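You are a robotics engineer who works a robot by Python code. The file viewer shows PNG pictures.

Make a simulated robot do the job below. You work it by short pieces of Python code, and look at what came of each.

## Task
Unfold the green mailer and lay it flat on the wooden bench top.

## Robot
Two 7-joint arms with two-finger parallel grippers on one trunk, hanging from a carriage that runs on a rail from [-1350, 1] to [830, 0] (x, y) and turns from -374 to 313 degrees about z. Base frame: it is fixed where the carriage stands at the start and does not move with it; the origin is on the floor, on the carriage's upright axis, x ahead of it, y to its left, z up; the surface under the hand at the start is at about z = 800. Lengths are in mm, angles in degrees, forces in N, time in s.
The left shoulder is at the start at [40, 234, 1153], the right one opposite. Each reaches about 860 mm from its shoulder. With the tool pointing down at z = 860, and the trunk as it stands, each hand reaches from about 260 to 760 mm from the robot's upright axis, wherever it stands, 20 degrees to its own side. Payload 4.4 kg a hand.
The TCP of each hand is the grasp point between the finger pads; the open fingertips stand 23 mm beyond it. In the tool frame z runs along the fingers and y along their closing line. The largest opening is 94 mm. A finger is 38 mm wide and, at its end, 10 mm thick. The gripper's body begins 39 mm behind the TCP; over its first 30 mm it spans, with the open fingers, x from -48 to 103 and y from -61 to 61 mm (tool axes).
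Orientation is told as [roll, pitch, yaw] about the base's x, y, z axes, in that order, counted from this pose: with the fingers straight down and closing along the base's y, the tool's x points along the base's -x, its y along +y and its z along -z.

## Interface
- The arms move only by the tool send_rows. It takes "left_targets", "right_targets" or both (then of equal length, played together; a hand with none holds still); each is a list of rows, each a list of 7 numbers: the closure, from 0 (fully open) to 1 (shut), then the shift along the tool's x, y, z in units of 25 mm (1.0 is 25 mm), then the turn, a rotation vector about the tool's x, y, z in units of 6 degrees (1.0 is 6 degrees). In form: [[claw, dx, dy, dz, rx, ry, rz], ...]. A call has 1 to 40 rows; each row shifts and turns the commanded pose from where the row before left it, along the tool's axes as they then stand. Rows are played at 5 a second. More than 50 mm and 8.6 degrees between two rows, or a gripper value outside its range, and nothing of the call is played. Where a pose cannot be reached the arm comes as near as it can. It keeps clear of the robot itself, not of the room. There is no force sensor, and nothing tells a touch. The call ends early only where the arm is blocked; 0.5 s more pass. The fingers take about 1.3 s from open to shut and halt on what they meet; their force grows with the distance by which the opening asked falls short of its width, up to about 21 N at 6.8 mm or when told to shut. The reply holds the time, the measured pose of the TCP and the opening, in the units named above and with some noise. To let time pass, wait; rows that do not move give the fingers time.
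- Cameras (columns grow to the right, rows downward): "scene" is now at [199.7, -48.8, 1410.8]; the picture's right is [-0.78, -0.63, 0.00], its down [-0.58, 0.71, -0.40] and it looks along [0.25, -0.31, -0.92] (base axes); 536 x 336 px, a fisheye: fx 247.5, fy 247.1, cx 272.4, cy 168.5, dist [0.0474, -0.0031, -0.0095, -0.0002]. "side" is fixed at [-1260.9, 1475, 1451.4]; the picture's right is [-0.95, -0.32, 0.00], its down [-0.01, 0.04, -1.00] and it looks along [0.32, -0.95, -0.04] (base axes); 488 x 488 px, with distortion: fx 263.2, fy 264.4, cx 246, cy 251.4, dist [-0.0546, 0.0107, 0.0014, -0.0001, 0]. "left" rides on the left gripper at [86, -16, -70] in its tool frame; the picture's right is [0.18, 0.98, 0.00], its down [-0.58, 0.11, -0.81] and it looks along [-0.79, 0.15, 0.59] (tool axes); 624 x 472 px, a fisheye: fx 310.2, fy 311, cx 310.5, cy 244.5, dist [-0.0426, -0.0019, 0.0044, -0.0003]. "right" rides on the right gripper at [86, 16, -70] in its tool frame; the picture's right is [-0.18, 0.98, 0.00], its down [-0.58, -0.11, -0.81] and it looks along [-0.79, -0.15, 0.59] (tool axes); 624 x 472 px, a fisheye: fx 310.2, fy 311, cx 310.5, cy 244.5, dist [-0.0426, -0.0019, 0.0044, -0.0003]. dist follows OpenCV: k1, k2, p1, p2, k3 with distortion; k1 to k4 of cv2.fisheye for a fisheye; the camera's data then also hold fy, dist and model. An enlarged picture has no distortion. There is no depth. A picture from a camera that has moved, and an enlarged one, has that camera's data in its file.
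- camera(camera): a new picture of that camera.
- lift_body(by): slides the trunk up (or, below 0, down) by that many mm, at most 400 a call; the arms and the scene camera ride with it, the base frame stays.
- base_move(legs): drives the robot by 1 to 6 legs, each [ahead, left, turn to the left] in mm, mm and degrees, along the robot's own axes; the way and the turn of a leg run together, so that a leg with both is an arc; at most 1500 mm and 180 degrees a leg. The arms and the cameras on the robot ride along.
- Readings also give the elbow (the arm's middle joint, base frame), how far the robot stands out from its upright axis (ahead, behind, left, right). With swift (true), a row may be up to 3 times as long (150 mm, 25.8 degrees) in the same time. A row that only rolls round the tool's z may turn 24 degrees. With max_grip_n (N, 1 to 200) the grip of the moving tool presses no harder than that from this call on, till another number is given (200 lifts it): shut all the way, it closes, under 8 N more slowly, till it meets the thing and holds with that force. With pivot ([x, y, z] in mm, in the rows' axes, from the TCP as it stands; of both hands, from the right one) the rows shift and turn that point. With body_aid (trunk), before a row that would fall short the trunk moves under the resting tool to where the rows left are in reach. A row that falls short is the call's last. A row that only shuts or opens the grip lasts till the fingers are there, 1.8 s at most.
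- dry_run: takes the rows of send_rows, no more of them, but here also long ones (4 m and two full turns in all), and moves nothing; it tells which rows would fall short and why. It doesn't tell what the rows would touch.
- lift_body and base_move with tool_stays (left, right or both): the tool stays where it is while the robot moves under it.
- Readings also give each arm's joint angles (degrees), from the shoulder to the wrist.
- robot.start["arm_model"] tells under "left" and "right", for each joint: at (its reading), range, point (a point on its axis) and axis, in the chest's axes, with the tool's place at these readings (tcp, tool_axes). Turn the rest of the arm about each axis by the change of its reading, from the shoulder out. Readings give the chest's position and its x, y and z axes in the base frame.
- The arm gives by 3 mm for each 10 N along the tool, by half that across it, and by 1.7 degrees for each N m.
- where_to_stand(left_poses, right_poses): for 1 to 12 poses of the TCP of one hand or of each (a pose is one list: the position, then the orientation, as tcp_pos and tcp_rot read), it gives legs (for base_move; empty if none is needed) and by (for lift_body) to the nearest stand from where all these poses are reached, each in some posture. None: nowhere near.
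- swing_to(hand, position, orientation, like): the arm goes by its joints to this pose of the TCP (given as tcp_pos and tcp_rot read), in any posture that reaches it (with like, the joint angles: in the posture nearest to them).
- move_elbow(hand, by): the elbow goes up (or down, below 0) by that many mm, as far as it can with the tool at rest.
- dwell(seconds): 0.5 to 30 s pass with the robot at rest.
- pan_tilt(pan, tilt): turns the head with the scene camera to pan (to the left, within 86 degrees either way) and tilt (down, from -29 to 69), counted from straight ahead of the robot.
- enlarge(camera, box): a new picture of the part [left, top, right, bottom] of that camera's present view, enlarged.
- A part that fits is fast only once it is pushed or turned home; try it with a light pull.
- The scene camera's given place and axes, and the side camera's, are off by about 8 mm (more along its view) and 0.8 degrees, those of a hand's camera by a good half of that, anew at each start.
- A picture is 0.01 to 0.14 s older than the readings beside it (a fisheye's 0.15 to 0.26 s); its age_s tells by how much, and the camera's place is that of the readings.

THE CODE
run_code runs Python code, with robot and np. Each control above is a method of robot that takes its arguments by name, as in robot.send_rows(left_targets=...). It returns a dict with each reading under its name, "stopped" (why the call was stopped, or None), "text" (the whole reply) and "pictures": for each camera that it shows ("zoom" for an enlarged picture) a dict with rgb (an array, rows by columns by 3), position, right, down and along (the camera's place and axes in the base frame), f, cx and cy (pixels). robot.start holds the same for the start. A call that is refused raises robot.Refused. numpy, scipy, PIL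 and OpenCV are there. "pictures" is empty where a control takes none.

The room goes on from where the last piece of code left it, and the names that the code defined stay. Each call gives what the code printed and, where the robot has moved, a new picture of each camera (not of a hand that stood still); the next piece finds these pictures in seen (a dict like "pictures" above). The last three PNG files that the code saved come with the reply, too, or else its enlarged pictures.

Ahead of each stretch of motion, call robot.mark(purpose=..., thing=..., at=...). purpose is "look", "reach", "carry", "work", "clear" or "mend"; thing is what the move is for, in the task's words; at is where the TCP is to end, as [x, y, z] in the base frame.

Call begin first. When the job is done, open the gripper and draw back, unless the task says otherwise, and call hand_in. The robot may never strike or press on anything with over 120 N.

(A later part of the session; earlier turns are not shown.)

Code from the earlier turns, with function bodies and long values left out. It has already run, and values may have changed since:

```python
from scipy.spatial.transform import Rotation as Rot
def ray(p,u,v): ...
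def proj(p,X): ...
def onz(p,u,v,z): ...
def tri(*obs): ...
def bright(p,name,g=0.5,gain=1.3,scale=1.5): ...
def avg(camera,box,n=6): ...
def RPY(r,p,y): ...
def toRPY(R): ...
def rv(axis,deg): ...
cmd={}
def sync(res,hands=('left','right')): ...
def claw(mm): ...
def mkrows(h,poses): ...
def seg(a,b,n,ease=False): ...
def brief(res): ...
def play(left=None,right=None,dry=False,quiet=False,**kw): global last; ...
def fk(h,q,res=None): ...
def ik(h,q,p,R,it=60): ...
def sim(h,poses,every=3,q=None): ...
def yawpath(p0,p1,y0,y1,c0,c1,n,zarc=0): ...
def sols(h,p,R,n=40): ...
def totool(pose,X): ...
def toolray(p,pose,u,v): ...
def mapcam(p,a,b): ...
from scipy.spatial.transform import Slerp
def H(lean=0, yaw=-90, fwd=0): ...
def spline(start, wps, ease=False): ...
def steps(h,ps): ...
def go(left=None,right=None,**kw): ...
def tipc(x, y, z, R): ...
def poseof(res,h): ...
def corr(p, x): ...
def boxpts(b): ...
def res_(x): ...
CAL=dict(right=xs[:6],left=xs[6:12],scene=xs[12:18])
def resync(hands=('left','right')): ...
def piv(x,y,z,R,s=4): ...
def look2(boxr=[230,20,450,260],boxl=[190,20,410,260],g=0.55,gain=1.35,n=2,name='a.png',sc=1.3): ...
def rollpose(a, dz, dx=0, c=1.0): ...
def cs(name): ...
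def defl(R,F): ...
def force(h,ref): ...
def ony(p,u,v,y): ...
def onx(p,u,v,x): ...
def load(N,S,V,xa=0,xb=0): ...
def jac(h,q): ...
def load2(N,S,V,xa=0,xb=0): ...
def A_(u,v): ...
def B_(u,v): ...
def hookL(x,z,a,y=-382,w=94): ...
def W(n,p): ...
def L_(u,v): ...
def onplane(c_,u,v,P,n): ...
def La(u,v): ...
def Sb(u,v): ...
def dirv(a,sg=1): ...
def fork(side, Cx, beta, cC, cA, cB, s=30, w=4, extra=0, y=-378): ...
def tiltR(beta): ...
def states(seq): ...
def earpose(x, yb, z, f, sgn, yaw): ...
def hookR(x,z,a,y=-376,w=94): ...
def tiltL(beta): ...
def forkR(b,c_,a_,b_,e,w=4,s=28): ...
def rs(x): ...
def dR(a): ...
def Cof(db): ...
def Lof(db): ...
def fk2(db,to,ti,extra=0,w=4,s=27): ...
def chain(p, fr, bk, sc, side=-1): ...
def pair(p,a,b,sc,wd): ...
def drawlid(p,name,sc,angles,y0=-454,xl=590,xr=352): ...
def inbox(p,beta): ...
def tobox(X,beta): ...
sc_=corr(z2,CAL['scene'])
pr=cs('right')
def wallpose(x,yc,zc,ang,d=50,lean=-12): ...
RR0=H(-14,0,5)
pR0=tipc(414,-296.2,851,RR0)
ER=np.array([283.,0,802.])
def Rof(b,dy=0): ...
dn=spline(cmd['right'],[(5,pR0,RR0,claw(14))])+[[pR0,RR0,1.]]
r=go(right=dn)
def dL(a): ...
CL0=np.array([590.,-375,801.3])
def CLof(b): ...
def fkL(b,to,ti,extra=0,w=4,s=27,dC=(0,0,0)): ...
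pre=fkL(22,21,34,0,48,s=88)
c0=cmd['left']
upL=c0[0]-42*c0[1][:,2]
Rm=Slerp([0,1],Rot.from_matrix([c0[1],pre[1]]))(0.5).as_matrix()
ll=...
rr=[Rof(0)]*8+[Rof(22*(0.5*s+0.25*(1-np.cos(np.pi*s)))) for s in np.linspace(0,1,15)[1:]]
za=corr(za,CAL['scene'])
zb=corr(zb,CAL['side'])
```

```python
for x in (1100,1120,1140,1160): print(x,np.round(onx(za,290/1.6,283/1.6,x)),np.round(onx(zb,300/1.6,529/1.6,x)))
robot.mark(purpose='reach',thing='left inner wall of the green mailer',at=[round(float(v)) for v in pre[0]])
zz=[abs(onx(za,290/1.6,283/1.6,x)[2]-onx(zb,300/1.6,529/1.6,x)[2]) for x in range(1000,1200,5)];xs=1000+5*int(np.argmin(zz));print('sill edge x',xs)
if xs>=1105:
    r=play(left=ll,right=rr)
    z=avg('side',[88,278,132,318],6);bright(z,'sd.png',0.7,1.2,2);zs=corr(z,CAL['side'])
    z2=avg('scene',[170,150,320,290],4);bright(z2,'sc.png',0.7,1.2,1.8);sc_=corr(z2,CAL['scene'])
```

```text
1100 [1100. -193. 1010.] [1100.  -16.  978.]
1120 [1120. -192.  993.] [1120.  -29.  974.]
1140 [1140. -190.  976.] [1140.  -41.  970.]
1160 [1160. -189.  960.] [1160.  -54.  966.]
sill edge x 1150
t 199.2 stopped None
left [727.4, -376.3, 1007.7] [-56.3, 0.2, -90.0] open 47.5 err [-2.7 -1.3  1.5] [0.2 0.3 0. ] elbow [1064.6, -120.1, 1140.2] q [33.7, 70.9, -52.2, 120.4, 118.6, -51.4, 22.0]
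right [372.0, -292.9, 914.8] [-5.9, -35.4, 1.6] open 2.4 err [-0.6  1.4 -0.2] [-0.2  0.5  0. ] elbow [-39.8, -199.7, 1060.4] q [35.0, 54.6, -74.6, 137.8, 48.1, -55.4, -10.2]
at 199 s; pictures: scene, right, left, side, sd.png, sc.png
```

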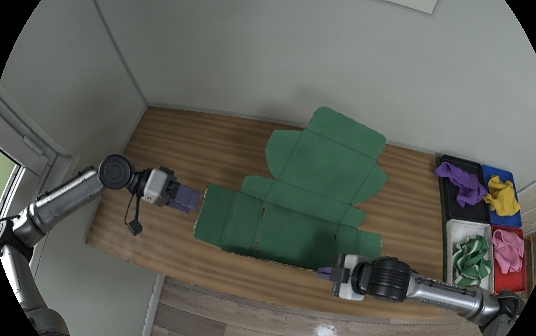

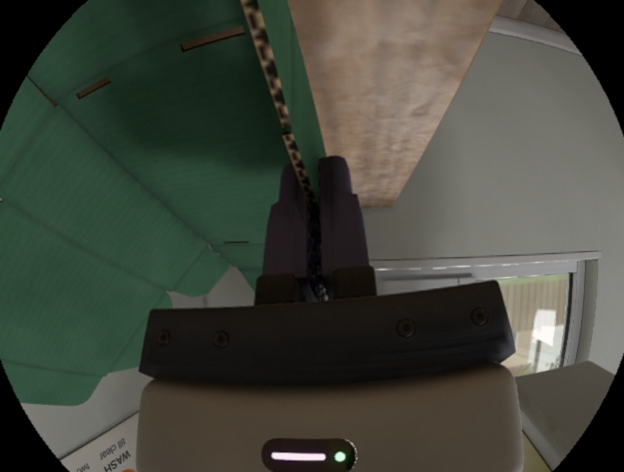

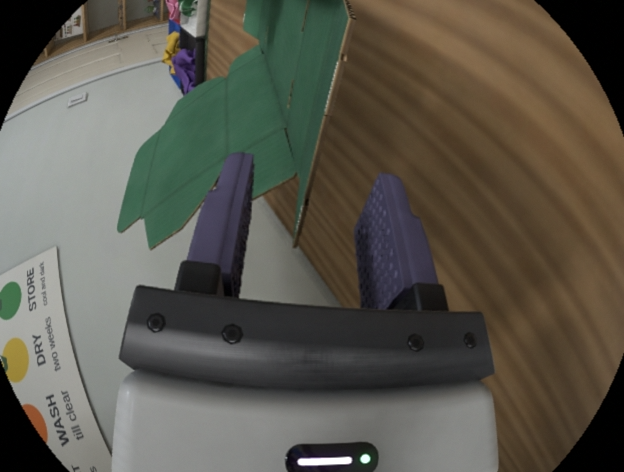

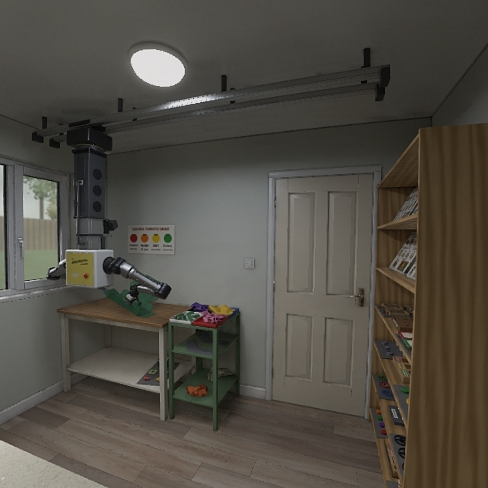

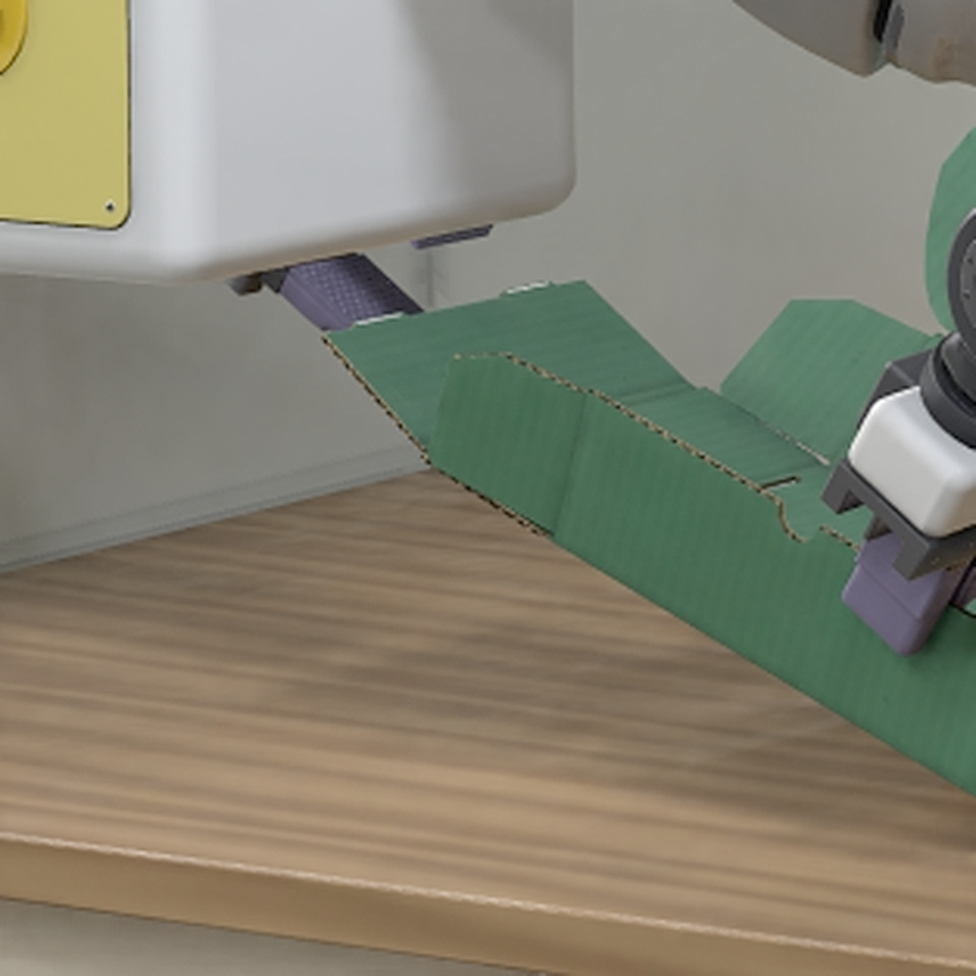

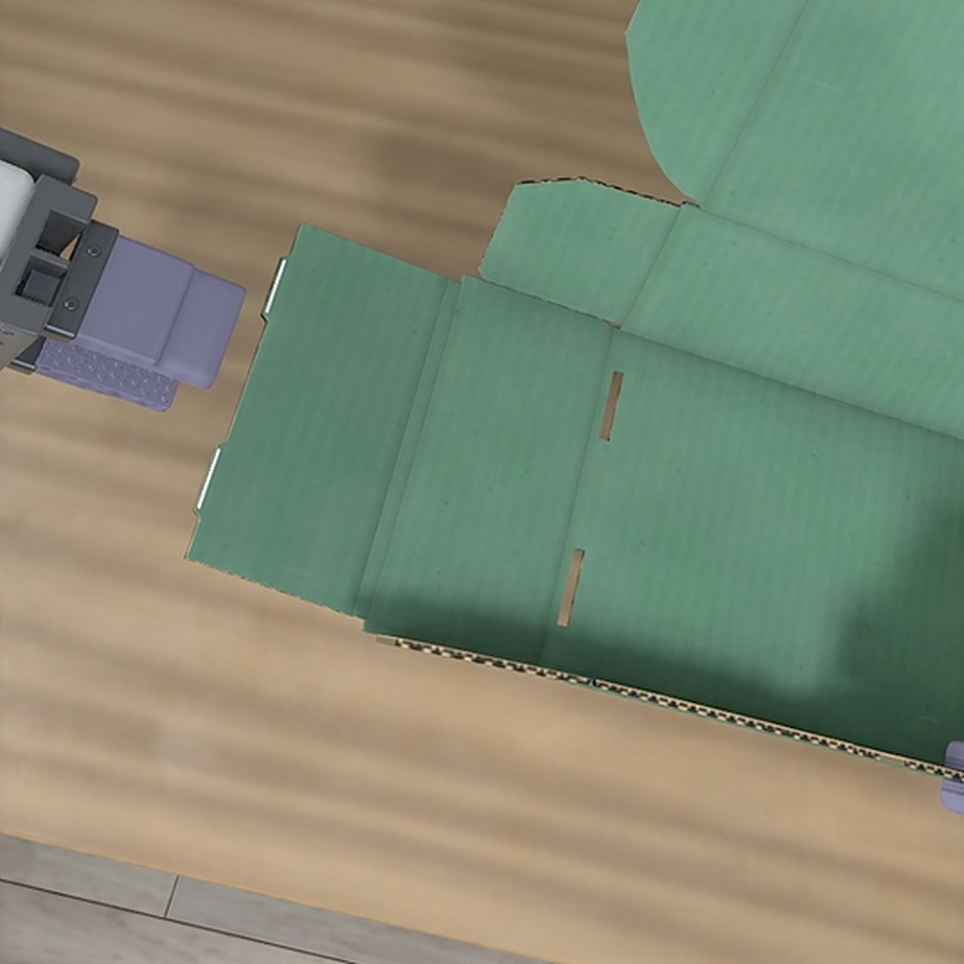

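```python
pts={'base0':(976,797),'C':(553,536),'A':(430,463),'tip':(325,337)}
P={k:ony(zs,u/2,v/2,-300.5 if k!='tip' else -304) for k,(u,v) in pts.items()};print(P,CLof(22))
ks=list(P)
for a,b in zip(ks[:-1],ks[1:]):
    d=P[b]-P[a];print(a,b,round(np.hypot(d[0],d[2]),1),round(np.degrees(np.arctan2(d[2],d[0])),1))
print('tip',tri((zs,325/2,337/2),(sc_,186/1.8,557/1.8)),tri((zs,583/2,282/2),(sc_,302/1.8,224/1.8),(cs('left'),295,245)))
print('scene cam',sc_['position'])
za=avg('scene',[215,225,265,270],8);bright(za,'sc.png',0.6,1.3,1.8)
zb=avg('left',[230,0,380,110],5);bright(zb,'l.png',0.6,1.3,1.4)
zc=avg('scene',[230,175,275,215],8);bright(zc,'sc2.png',0.6,1.3,1.6)
```

```text
{'base0': array([ 352.5, -300.5,  828.1]), 'C': array([ 564.6, -300.5,  917.7]), 'A': array([ 628.6, -300.5,  943.5]), 'tip': array([ 687.1, -304. ,  991.8])} [ 567.9 -375.   916.4]
base0 C 230.3 22.9
C A 69.0 21.9
A tip 75.8 39.6
tip (array([ 689. , -304.5,  991.7]), array([1., 1.])) (array([ 694.4, -442.8,  985.2]), array([4.8, 1.4, 3.9]))
scene cam [ 496.1 -230.1 1513.6]
at 199 s; pictures: sc.png, l.png, sc2.png
```

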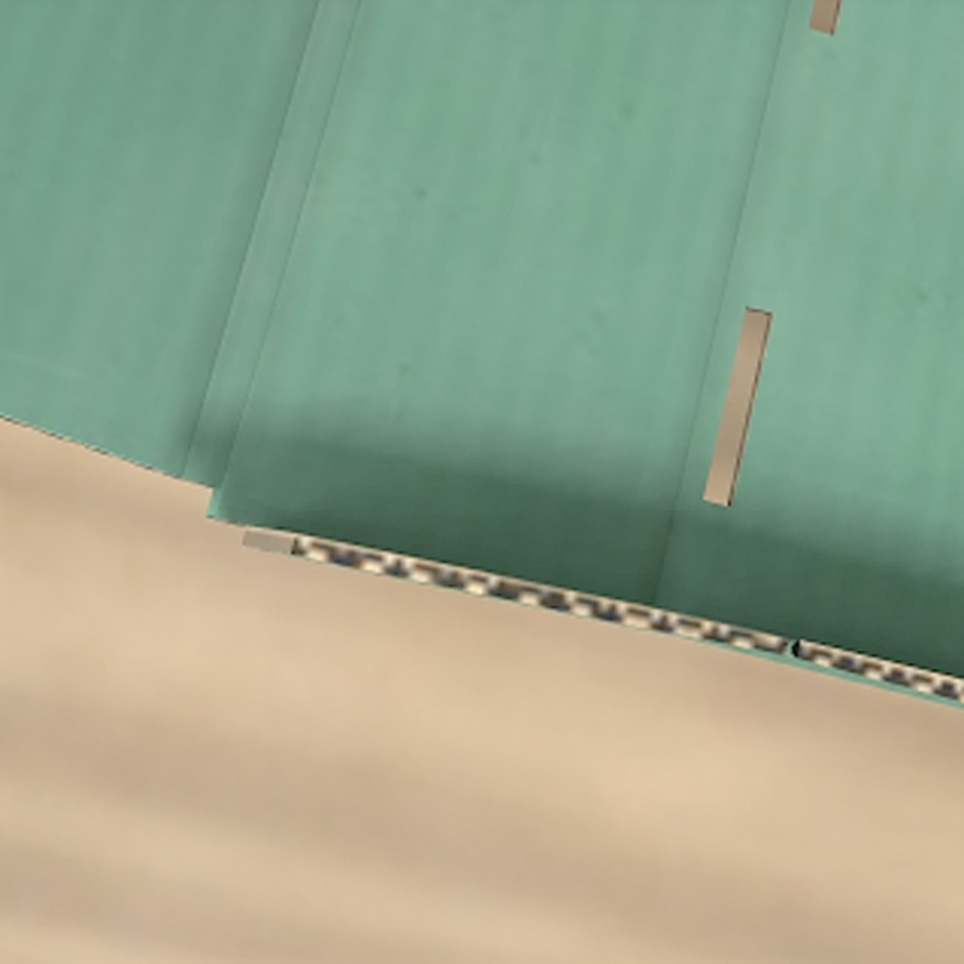

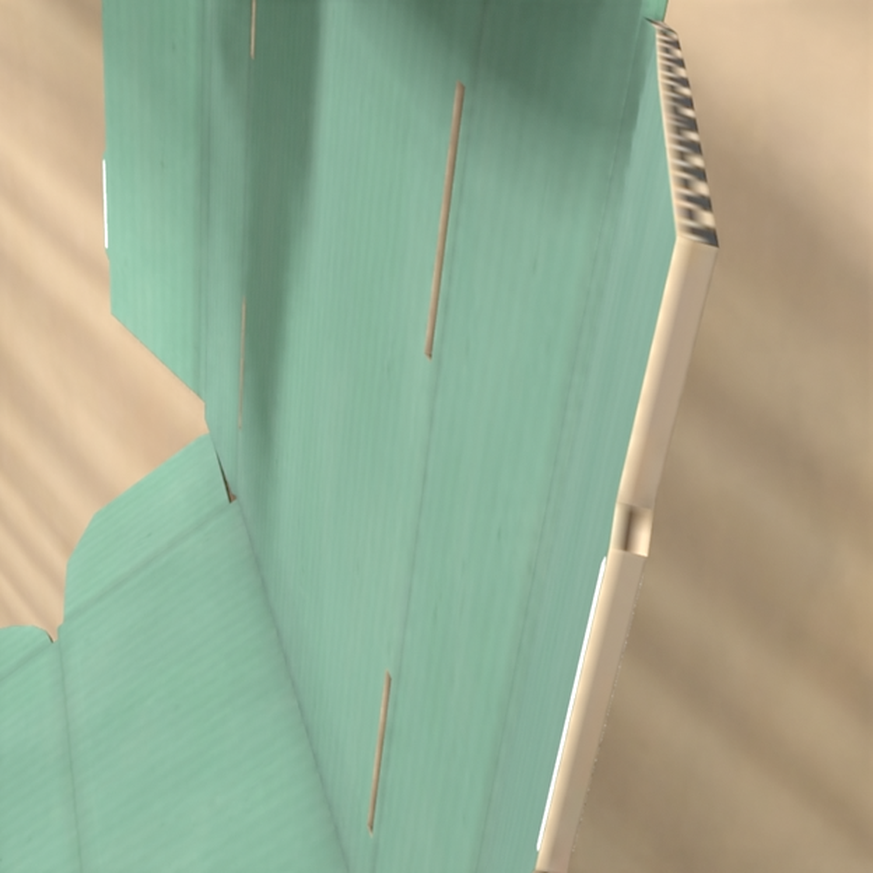

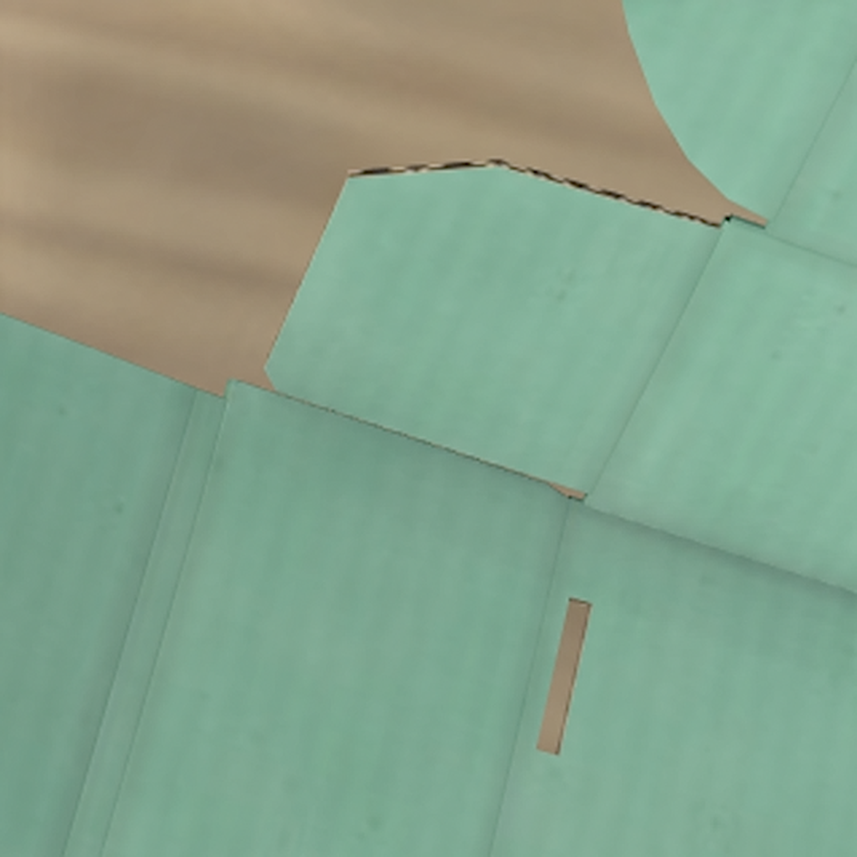

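```python
dC=(-2,0,1)
ins=spline(cmd['left'],[W(5,fkL(22,22,38,0,10,28,dC))])
S4=states([(0,22,22,38,0,10),(2,22.3,23,36,0,4),(13,28,42,-20,-3,4),(6,28,42,-20,-3,4)])
ll=ins+[fkL(*s,dC=dC) for s in S4];rr=[Rof(22)]*5+[Rof(s[0]) for s in S4]
robot.mark(purpose='work',thing='left side of the green mailer',at=[round(float(v)) for v in ll[-1][0]])
r=go(left=ll,right=rr)
z=avg('side',[88,272,132,312],6);bright(z,'sd.png',0.7,1.2,2);zs=corr(z,CAL['side'])
z2=avg('scene',[170,150,320,290],4);bright(z2,'sc.png',0.7,1.2,1.8);sc_=corr(z2,CAL['scene'])
```

```text
left steps (np.float64(12.3), np.float64(5.8), 26)
right steps (np.float64(1.4), np.float64(0.6), 26)
every row is in reach
t 204.5 stopped None
left [657.0, -376.4, 976.4] [-112.9, 0.2, -89.9] open 5.0 err [ 0.1 -1.4 -0.2] [ 0.2 -0.1  0.1] elbow [917.9, -68.2, 942.1] q [2.0, 34.3, -21.4, 102.0, 147.0, -68.9, -9.0]
right [360.0, -293.5, 926.9] [-6.1, -42.3, 1.4] open 2.4 err [-0.3  0.8  3.1] [-0.1 -0.4 -0.3] elbow [-58.7, -180.5, 1081.1] q [33.7, 59.7, -73.5, 138.0, 53.0, -45.3, -14.8]
at 205 s; pictures: scene, right, left, side, sd.png, sc.png
```

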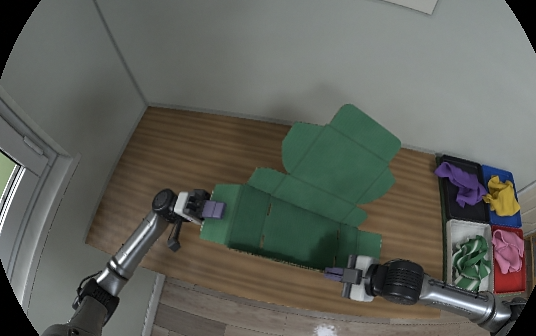

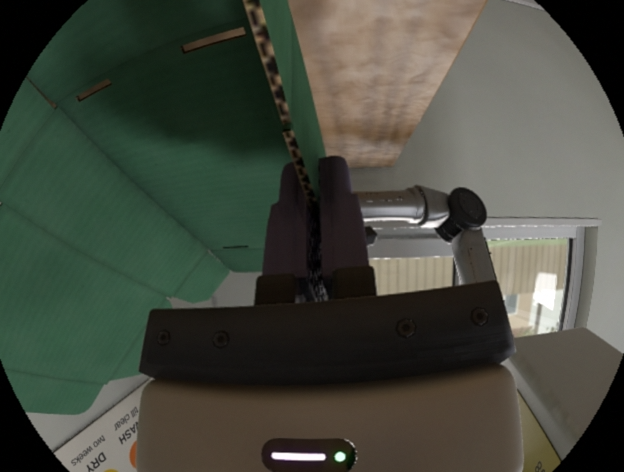

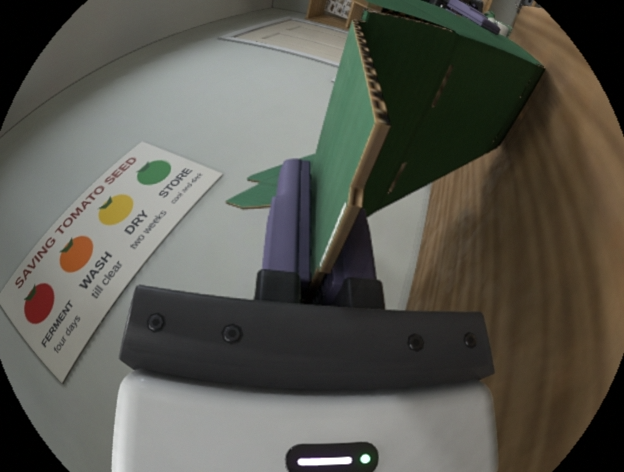

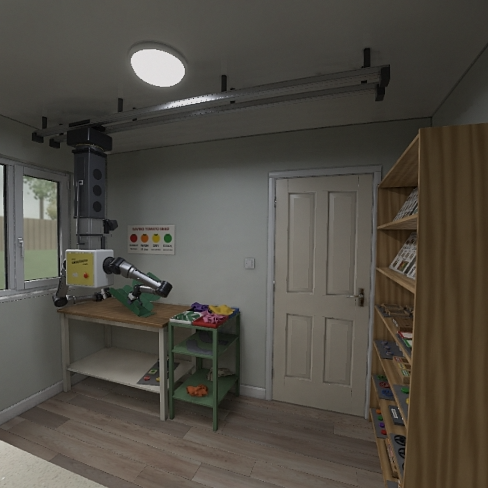

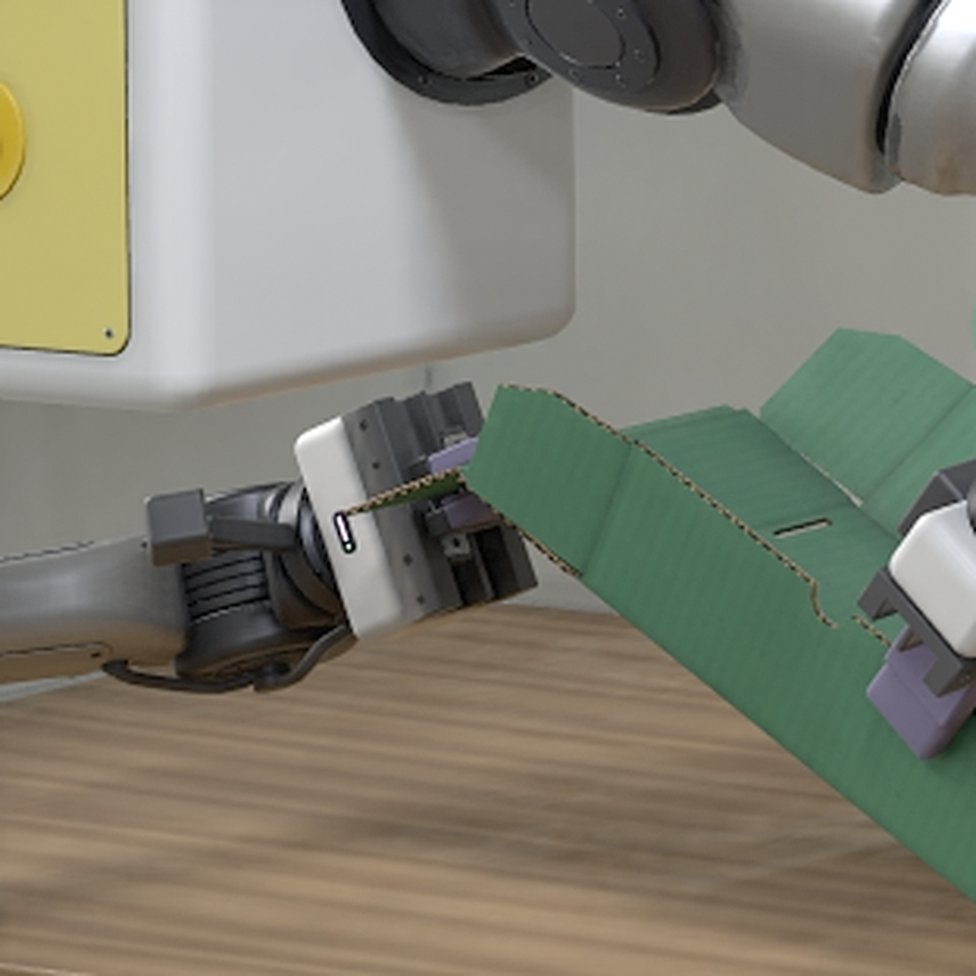

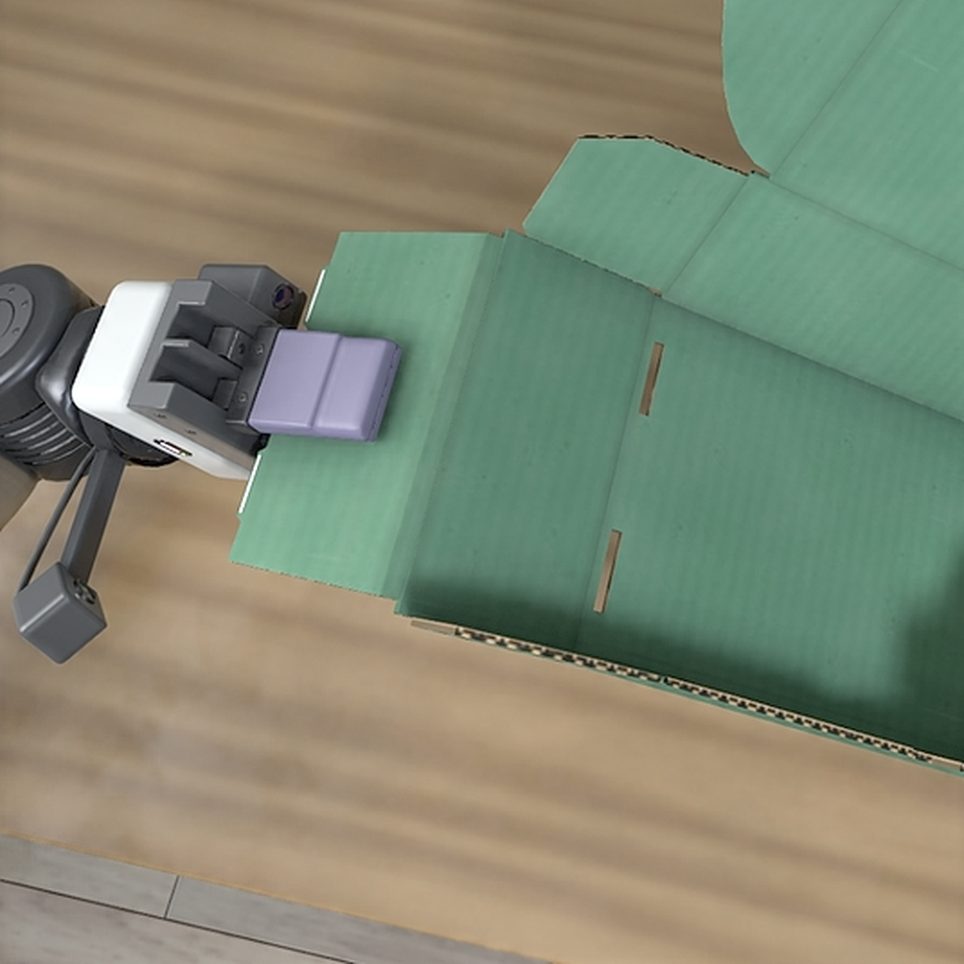

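```python
pts={'base0':(976,903),'C':(580,575),'A':(472,474),'B':(462,470),'tip':(345,514)}
P={k:ony(zs,u/2,v/2,-300.5 if k not in('tip','B') else -304) for k,(u,v) in pts.items()};print(P,CLof(28))
ks=list(P)
for a,b in zip(ks[:-1],ks[1:]):
    d=P[b]-P[a];print(a,b,round(np.hypot(d[0],d[2]),1),round(np.degrees(np.arctan2(d[2],d[0])),1))
Q={'C':ony(sc_,657/1.8,295/1.8,-452),'A':ony(sc_,508/1.8,229/1.8,-452),'B':ony(sc_,488/1.8,234/1.8,-448.5),'tip':ony(sc_,342/1.8,232/1.8,-448.5)};print(Q)
print('A back',tri((zs,727/2,406/2),(sc_,508/1.8,229/1.8)),'C back',tri((zs,864/2,505/2),(sc_,659/1.8,295/1.8)),'tip front',tri((zs,345/2,514/2),(sc_,230/1.8,560/1.8)))
```

```text
{'base0': array([ 352.2, -300.5,  837.5]), 'C': array([ 549. , -300.5,  955.9]), 'A': array([ 604.3, -300.5,  994.1]), 'B': array([ 613.2, -304. ,  994.5]), 'tip': array([ 676.2, -304. ,  972. ])} [ 554.4 -375.   945.5]
base0 C 229.7 31.0
C A 67.2 34.6
A B 8.9 2.8
B tip 66.9 -19.6
{'C': array([ 547.6, -452. ,  957.1]), 'A': array([ 608.5, -452. ,  996.4]), 'B': array([ 615.9, -448.5,  995.8]), 'tip': array([ 683.1, -448.5,  968. ])}
A back (array([ 611.1, -449.1,  996.2]), array([3.9, 3.9])) C back (array([ 546.9, -453.1,  955. ]), array([0.1, 0.1])) tip front (array([ 681.4, -309.1,  970.6]), array([0.2, 0.2]))
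at 205 s; pictures: none, as the robot has not moved
```

```python
def atB(B,a,w,s=28):
    R=H(90-a);return [np.array([B[0],-375,B[1]])+(s+23)*dL(a),R,claw(w)]
deep=atB((611,999),-28,4,25)
ll=seg(cmd['left'],deep,3,True)+[deep]*4+spline(deep,[W(7,atB((613,995),14,50,32)),W(5,atB((614,992),22,56,98))])
rr=[Rof(b) for b in (28.8,29.8,30.5)]+[Rof(30.5)]*16
robot.mark(purpose='work',thing='left side of the green mailer',at=[round(float(v)) for v in deep[0]])
r=go(left=ll[:7],right=rr[:7],quiet=True)
robot.mark(purpose='clear',thing='left side of the green mailer',at=[round(float(v)) for v in ll[-1][0]])
r=go(left=ll[7:])
z=avg('side',[88,272,132,312],6);bright(z,'sd.png',0.7,1.2,2);zs=corr(z,CAL['side'])
z2=avg('scene',[170,150,320,290],4);bright(z2,'sc.png',0.7,1.2,1.8);sc_=corr(z2,CAL['scene'])
```

```text
left steps (np.float64(1.5), np.float64(2.1), 7)
right steps (np.float64(2.5), np.float64(1.0), 7)
every row is in reach
left steps (np.float64(17.2), np.float64(6.0), 12)
every row is in reach
t 209.0 stopped None
left [725.5, -376.0, 1036.6] [-68.4, 0.1, -89.9] open 55.6 err [-0.7 -1.  -0.7] [0.1 0.4 0.1] elbow [1038.5, -92.9, 1074.3] q [12.5, 61.5, -22.6, 119.4, 122.4, -60.9, 21.3]
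right [356.4, -291.9, 928.9] [-5.9, -43.8, 1.4] open 2.4 err [1.5 2.4 1.9] [ 0.1  0.6 -0.2] elbow [-63.1, -176.4, 1088.3] q [33.7, 61.1, -73.5, 137.9, 55.3, -42.6, -16.9]
at 209 s; pictures: scene, right, left, side, sd.png, sc.png
```

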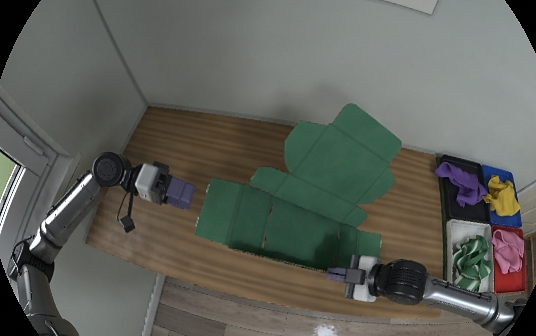

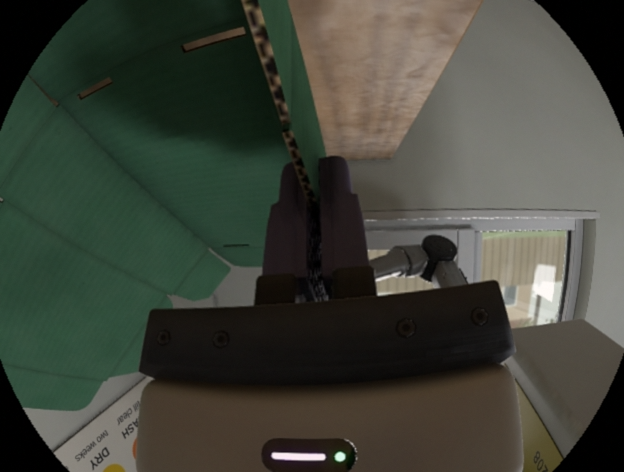

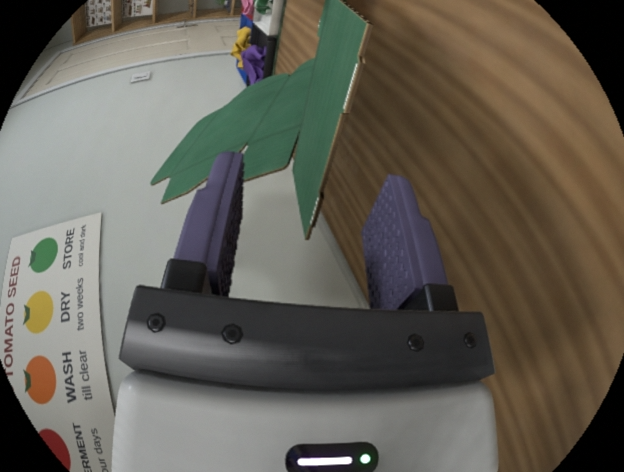

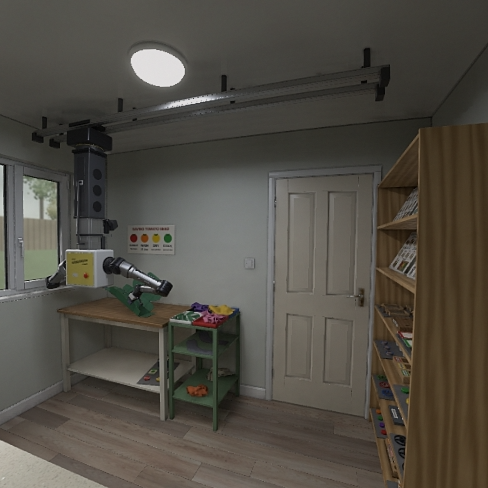

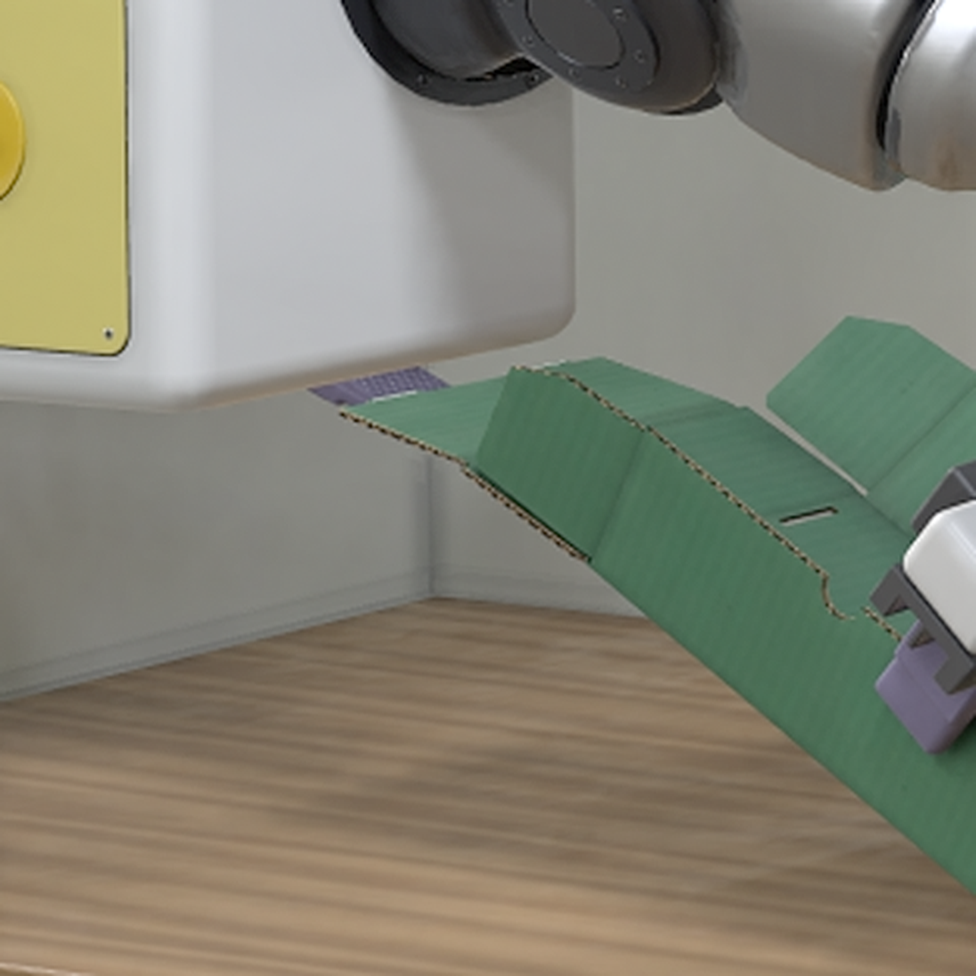

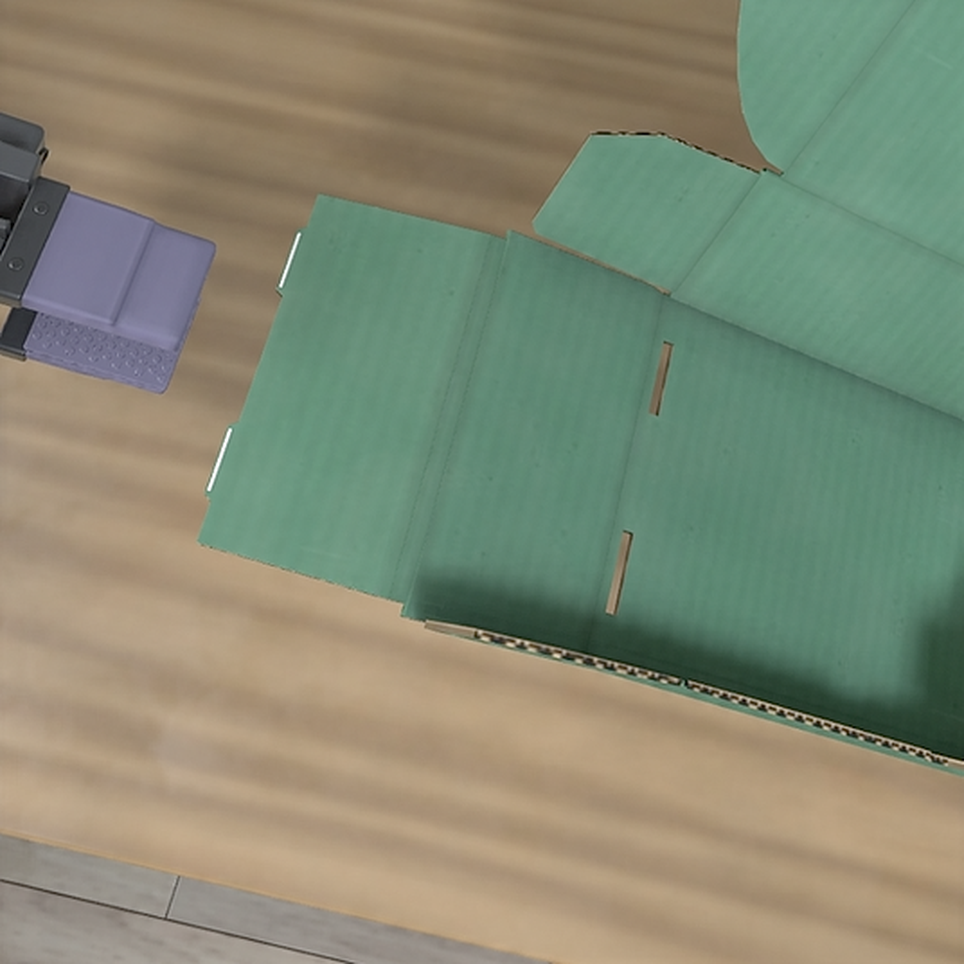

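```python
pts={'base0':(976,895),'C':(590,560),'A':(468,468),'tip':(341,413)}
P={k:ony(zs,u/2,v/2,-300.5 if k not in('tip','B') else -304) for k,(u,v) in pts.items()};print(P,CLof(30.5))
ks=list(P)
for a,b in zip(ks[:-1],ks[1:]):
    d=P[b]-P[a];print(a,b,round(np.hypot(d[0],d[2]),1),round(np.degrees(np.arctan2(d[2],d[0])),1))
ss=np.linspace(0,1,17)[1:];ee=0.4*ss+0.3*(1-np.cos(np.pi*ss))
rr=[Rof(30.5-31.3*e,18*np.clip((s-0.3)/0.7,0,1)**1.3) for s,e in zip(ss,ee)]
RLp=H(0,-90,10)
ab=[tipc(520,-440,880,RLp),RLp,1.]
Rm=Slerp([0,1],Rot.from_matrix([cmd['left'][1],RLp]))(0.3).as_matrix()
ll=spline(cmd['left'],[(6,[715,-378,1020],Rm,claw(36)),W(14,ab)])
for i in range(0,20,2):
    b=30.5-31.3*ee[min(i,15)];tip=ER+rv([0,1,0],-b)@np.array([447,0,0]);ear=ER+rv([0,1,0],-b)@np.array([372,0,66])
    print(i,np.round(ll[i][0]+23*ll[i][1][:,2]),np.round(toRPY(ll[i][1])),'tip',np.round(tip),'ear',np.round(ear))
robot.mark(purpose='reach',thing='back wall and lid of the green mailer',at=[round(float(v)) for v in ab[0]])
r=go(left=ll,right=rr)
z=avg('side',[92,280,160,330],6);bright(z,'sd.png',0.7,1.2,2);zs=corr(z,CAL['side'])
z2=avg('scene',[190,110,410,300],4);bright(z2,'sc.png',0.7,1.2,2);sc_=corr(z2,CAL['scene'])
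```

```text
{'base0': array([ 352.1, -300.5,  840.8]), 'C': array([ 543.6, -300.5,  962.5]), 'A': array([ 606.3, -300.5,  996.4]), 'tip': array([ 677. , -304. , 1014.4])} [ 547.9 -375.   957.2]
base0 C 226.9 32.4
C A 71.3 28.4
A tip 72.9 14.3
0 [ 705. -375. 1026.] [-65.  -0. -90.] tip [ 672.    0. 1022.] ear [ 574.    0. 1043.]
2 [ 703. -376. 1019.] [-58.  -1. -89.] tip [ 683.    0. 1002.] ear [ 586.    0. 1027.]
4 [ 700. -378. 1009.] [-51.  -2. -89.] tip [696.   0. 972.] ear [ 602.    0. 1005.]
6 [ 695. -380.  999.] [-44.  -3. -89.] tip [709.   0. 936.] ear [618.   0. 977.]
8 [ 684. -385.  987.] [-38.  -4. -88.] tip [720.   0. 897.] ear [633.   0. 945.]
10 [ 666. -391.  972.] [-31.  -6. -88.] tip [726.   0. 859.] ear [644.   0. 915.]
12 [ 642. -399.  955.] [-24.  -7. -89.] tip [729.   0. 826.] ear [651.   0. 888.]
14 [ 613. -409.  936.] [-17.  -8. -89.] tip [730.   0. 803.] ear [655.   0. 869.]
16 [ 579. -421.  915.] [-10.  -9. -89.] tip [730.   0. 796.] ear [656.   0. 863.]
18 [ 541. -433.  892.] [ -3. -10. -90.] tip [730.   0. 796.] ear [656.   0. 863.]
left steps (np.float64(25.8), np.float64(3.4), 20)
right steps (np.float64(6.7), np.float64(2.6), 16)
every row is in reach
t 213.6 stopped None
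left [519.2, -435.5, 904.9] [0.0, -10.0, -90.3] open 0.2 err [-0.8  0.5  2.2] [-0.   0.  -0.3] elbow [820.9, -298.8, 1008.0] q [45.6, 20.0, -69.6, 108.2, 40.9, -100.2, 72.0]
right [408.5, -275.7, 873.8] [-5.4, -12.8, 1.3] open 2.5 err [-0.9  0.6  2.3] [-0.3  0.3 -0. ] elbow [49.4, -244.1, 1005.6] q [37.1, 37.6, -82.4, 133.9, 36.6, -85.7, 0.1]
at 214 s; pictures: scene, right, left, side, sd.png, sc.png
```

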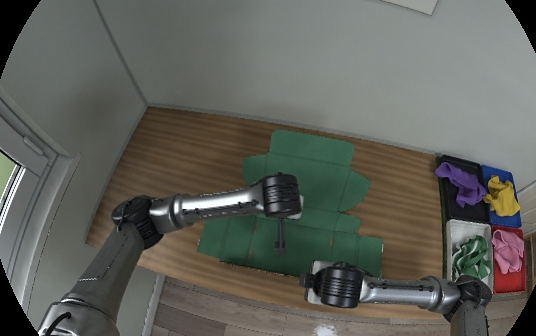

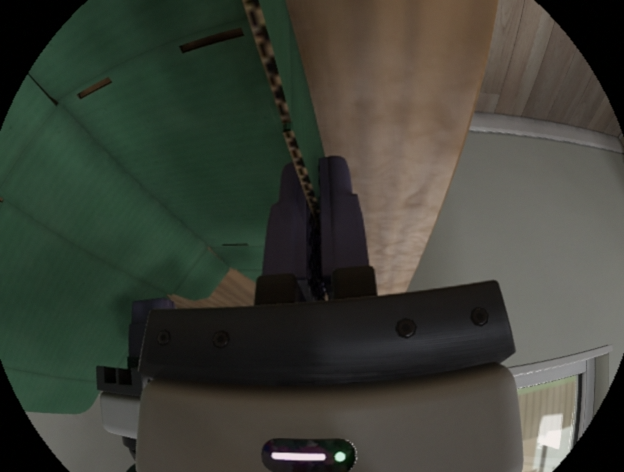

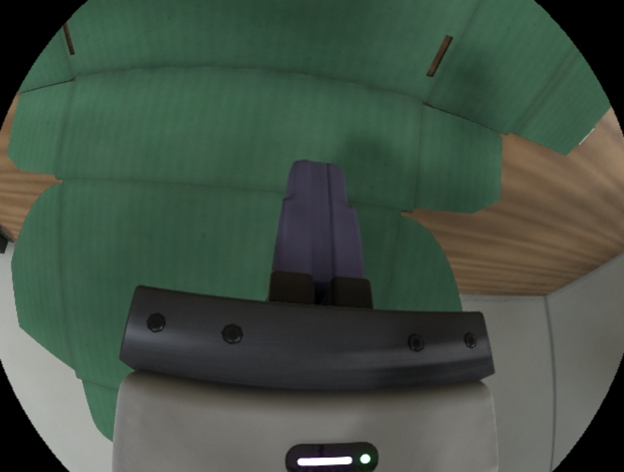

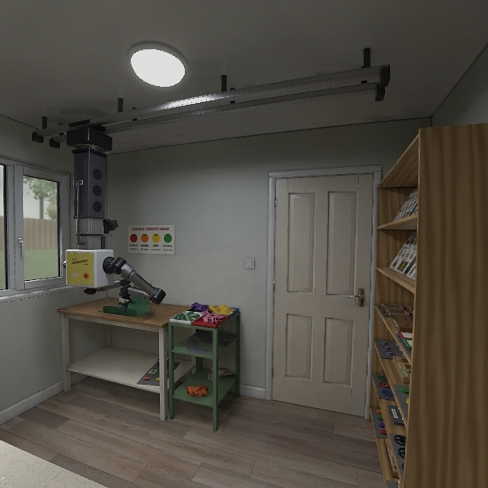

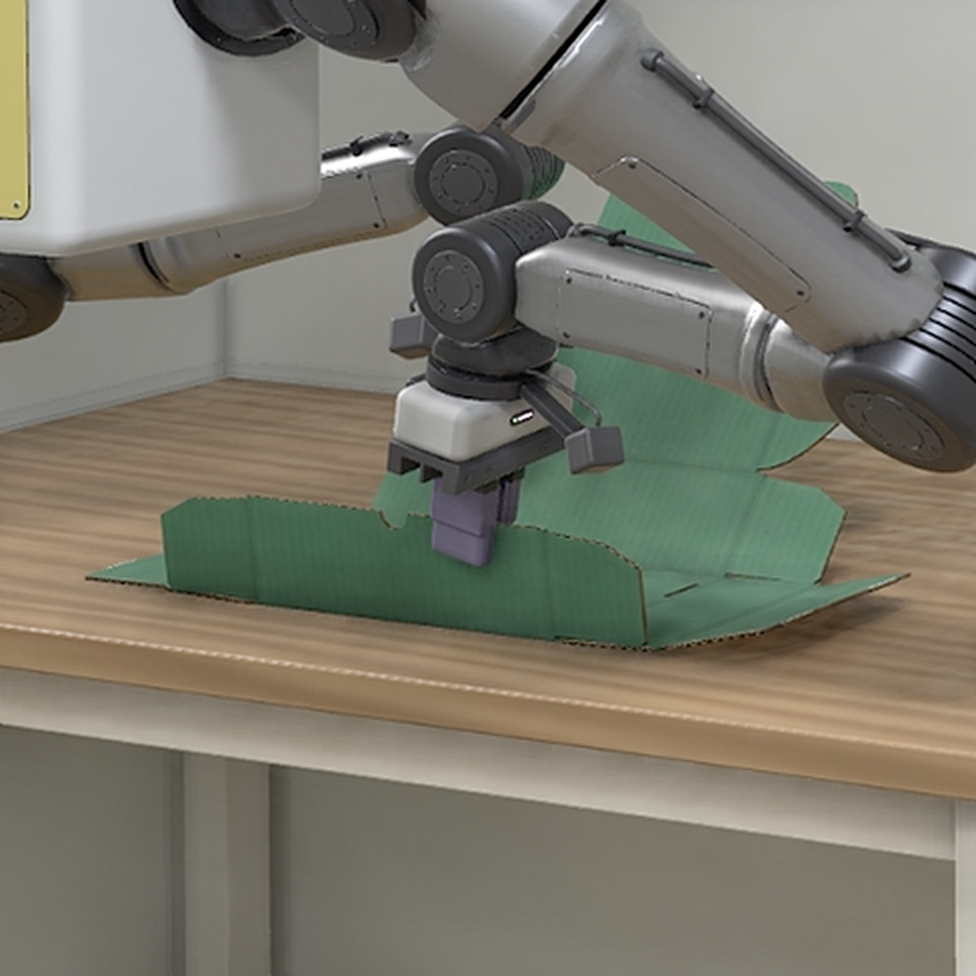

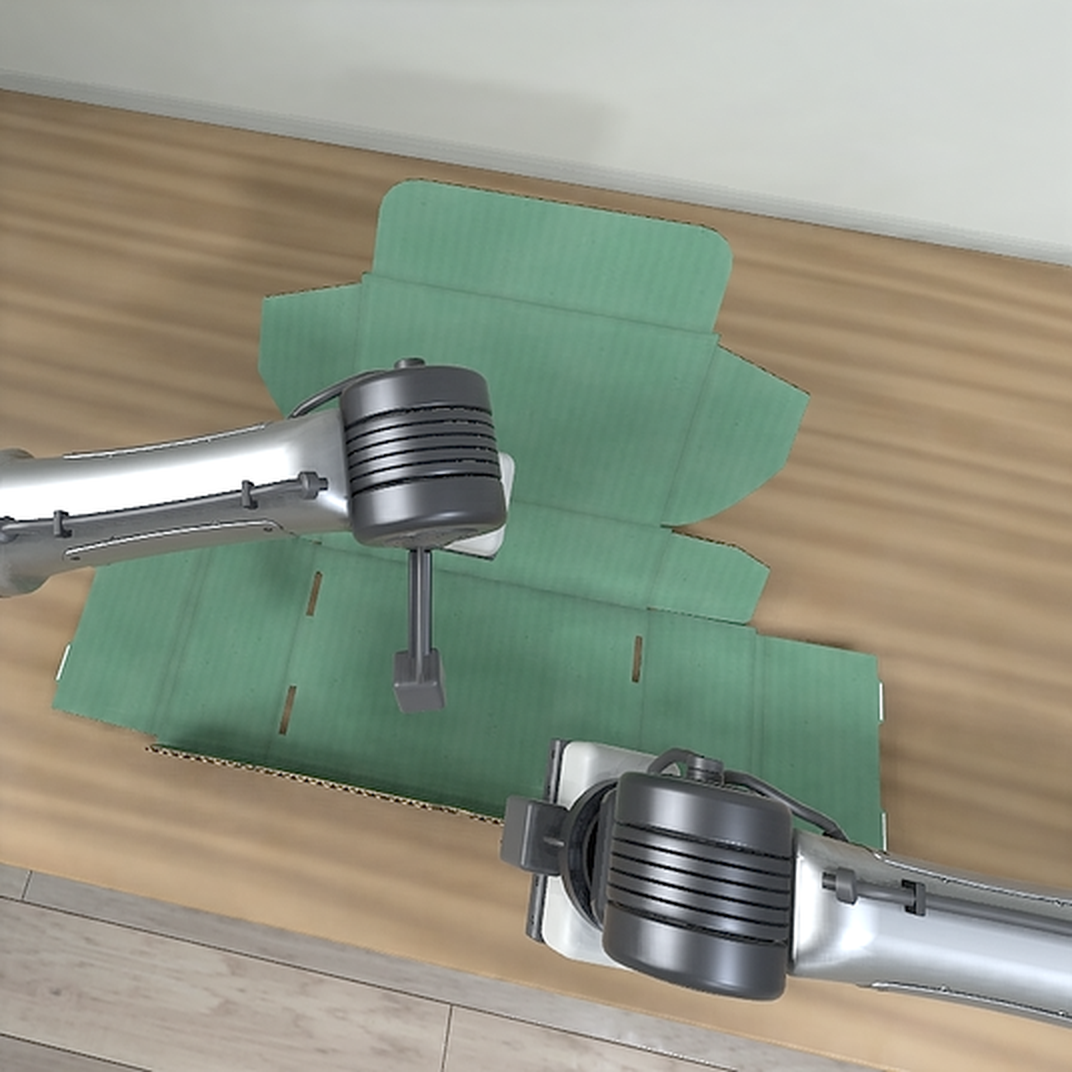

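```python
pl=cs('left');pr=cs('right')
print('back crease',onz(pl,75,81,802.6),onz(pl,427,103,802.6),onz(sc_,648/2,608/2,802.6),onz(sc_,320/2,543/2,802.6),onz(pr,56,101,802.6))
print('lid corner R',tri((pl,62,179),(sc_,663/2,525/2),(zs,760/2,469/2)))
print('R roll',ony(zs,650/2,649/2,-283),ony(zs,760/2,633/2,-286.5),'L',ony(zs,172/2,587/2,-283),ony(zs,85/2,578/2,-286.5),ony(zs,256/2,602/2,-283),ony(zs,555/2,639/2,-283))
print('tuck tip',tri((sc_,715/2,228/2),(zs,840/2,183/2)))
```

```text
back crease [ 350.1 -441.3  802.6] [ 589.2 -435.8  802.6] [ 352.5 -438.6  802.6] [ 586.7 -437.3  802.6] [ 354.9 -430.5  802.6]
lid corner R (array([ 361.4, -476.2,  863.3]), array([0.2, 2.3, 2.3]))
R roll [ 285.9 -283.   804.3] [ 208.3 -286.5  820.3] L [ 656.9 -283.   809. ] [ 732.7 -286.5  807.1] [ 588.9 -283.   805.5] [ 356.6 -283.   803.7]
tuck tip (array([ 383.3, -590. , 1035.3]), array([4.4, 4.4]))
at 214 s; pictures: none, as the robot has not moved
```

```python
def backpush(th,r=58,dz=0):
    f=10*(90-th)/58;R=H(0,-90,f);t=np.radians(th)
    edge=np.array([520,-436-r*np.sin(t)+1.3*np.cos(t),801.3+r*np.cos(t)+1.3*np.sin(t)+dz])
    return [edge+19*R[:,0]-23*R[:,2],R,1.]
print(backpush(32)[1][:,0])
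ll=spline(cmd['left'],[W(3,backpush(29))]+[W(2,backpush(t)) for t in (38,50,62,73,83)]+[W(3,backpush(90,dz=-1.5))])+[backpush(90,dz=-1.5)]*2
robot.mark(purpose='work',thing='back wall and lid of the green mailer',at=[round(float(v)) for v in ll[-1][0]])
r=go(left=ll)
z=avg('side',[92,280,160,330],6);bright(z,'sd.png',0.7,1.2,2);zs=corr(z,CAL['side'])
z2=avg('scene',[190,110,410,300],4);bright(z2,'sc.png',0.7,1.2,2);sc_=corr(z2,CAL['scene'])
```

```text
[-0.   1.  -0.2]
left steps (np.float64(14.0), np.float64(1.0), 18)
every row is in reach
t 217.3 stopped None
left [517.4, -475.2, 827.5] [-0.3, -0.1, -89.9] open 0.2 err [-2.6 -0.2  3.4] [-0.1  0.3  0.1] elbow [794.7, -297.9, 996.5] q [44.0, 15.4, -68.9, 87.3, 45.9, -92.0, 61.0]
right [408.6, -275.7, 873.8] [-5.4, -12.8, 1.2] open 2.5 err [-0.8  0.6  2.3] [-0.3  0.3 -0.1] elbow [49.4, -244.1, 1005.6] q [37.1, 37.6, -82.4, 133.9, 36.6, -85.7, 0.2]
at 217 s; pictures: scene, left, side, sd.png, sc.png
```

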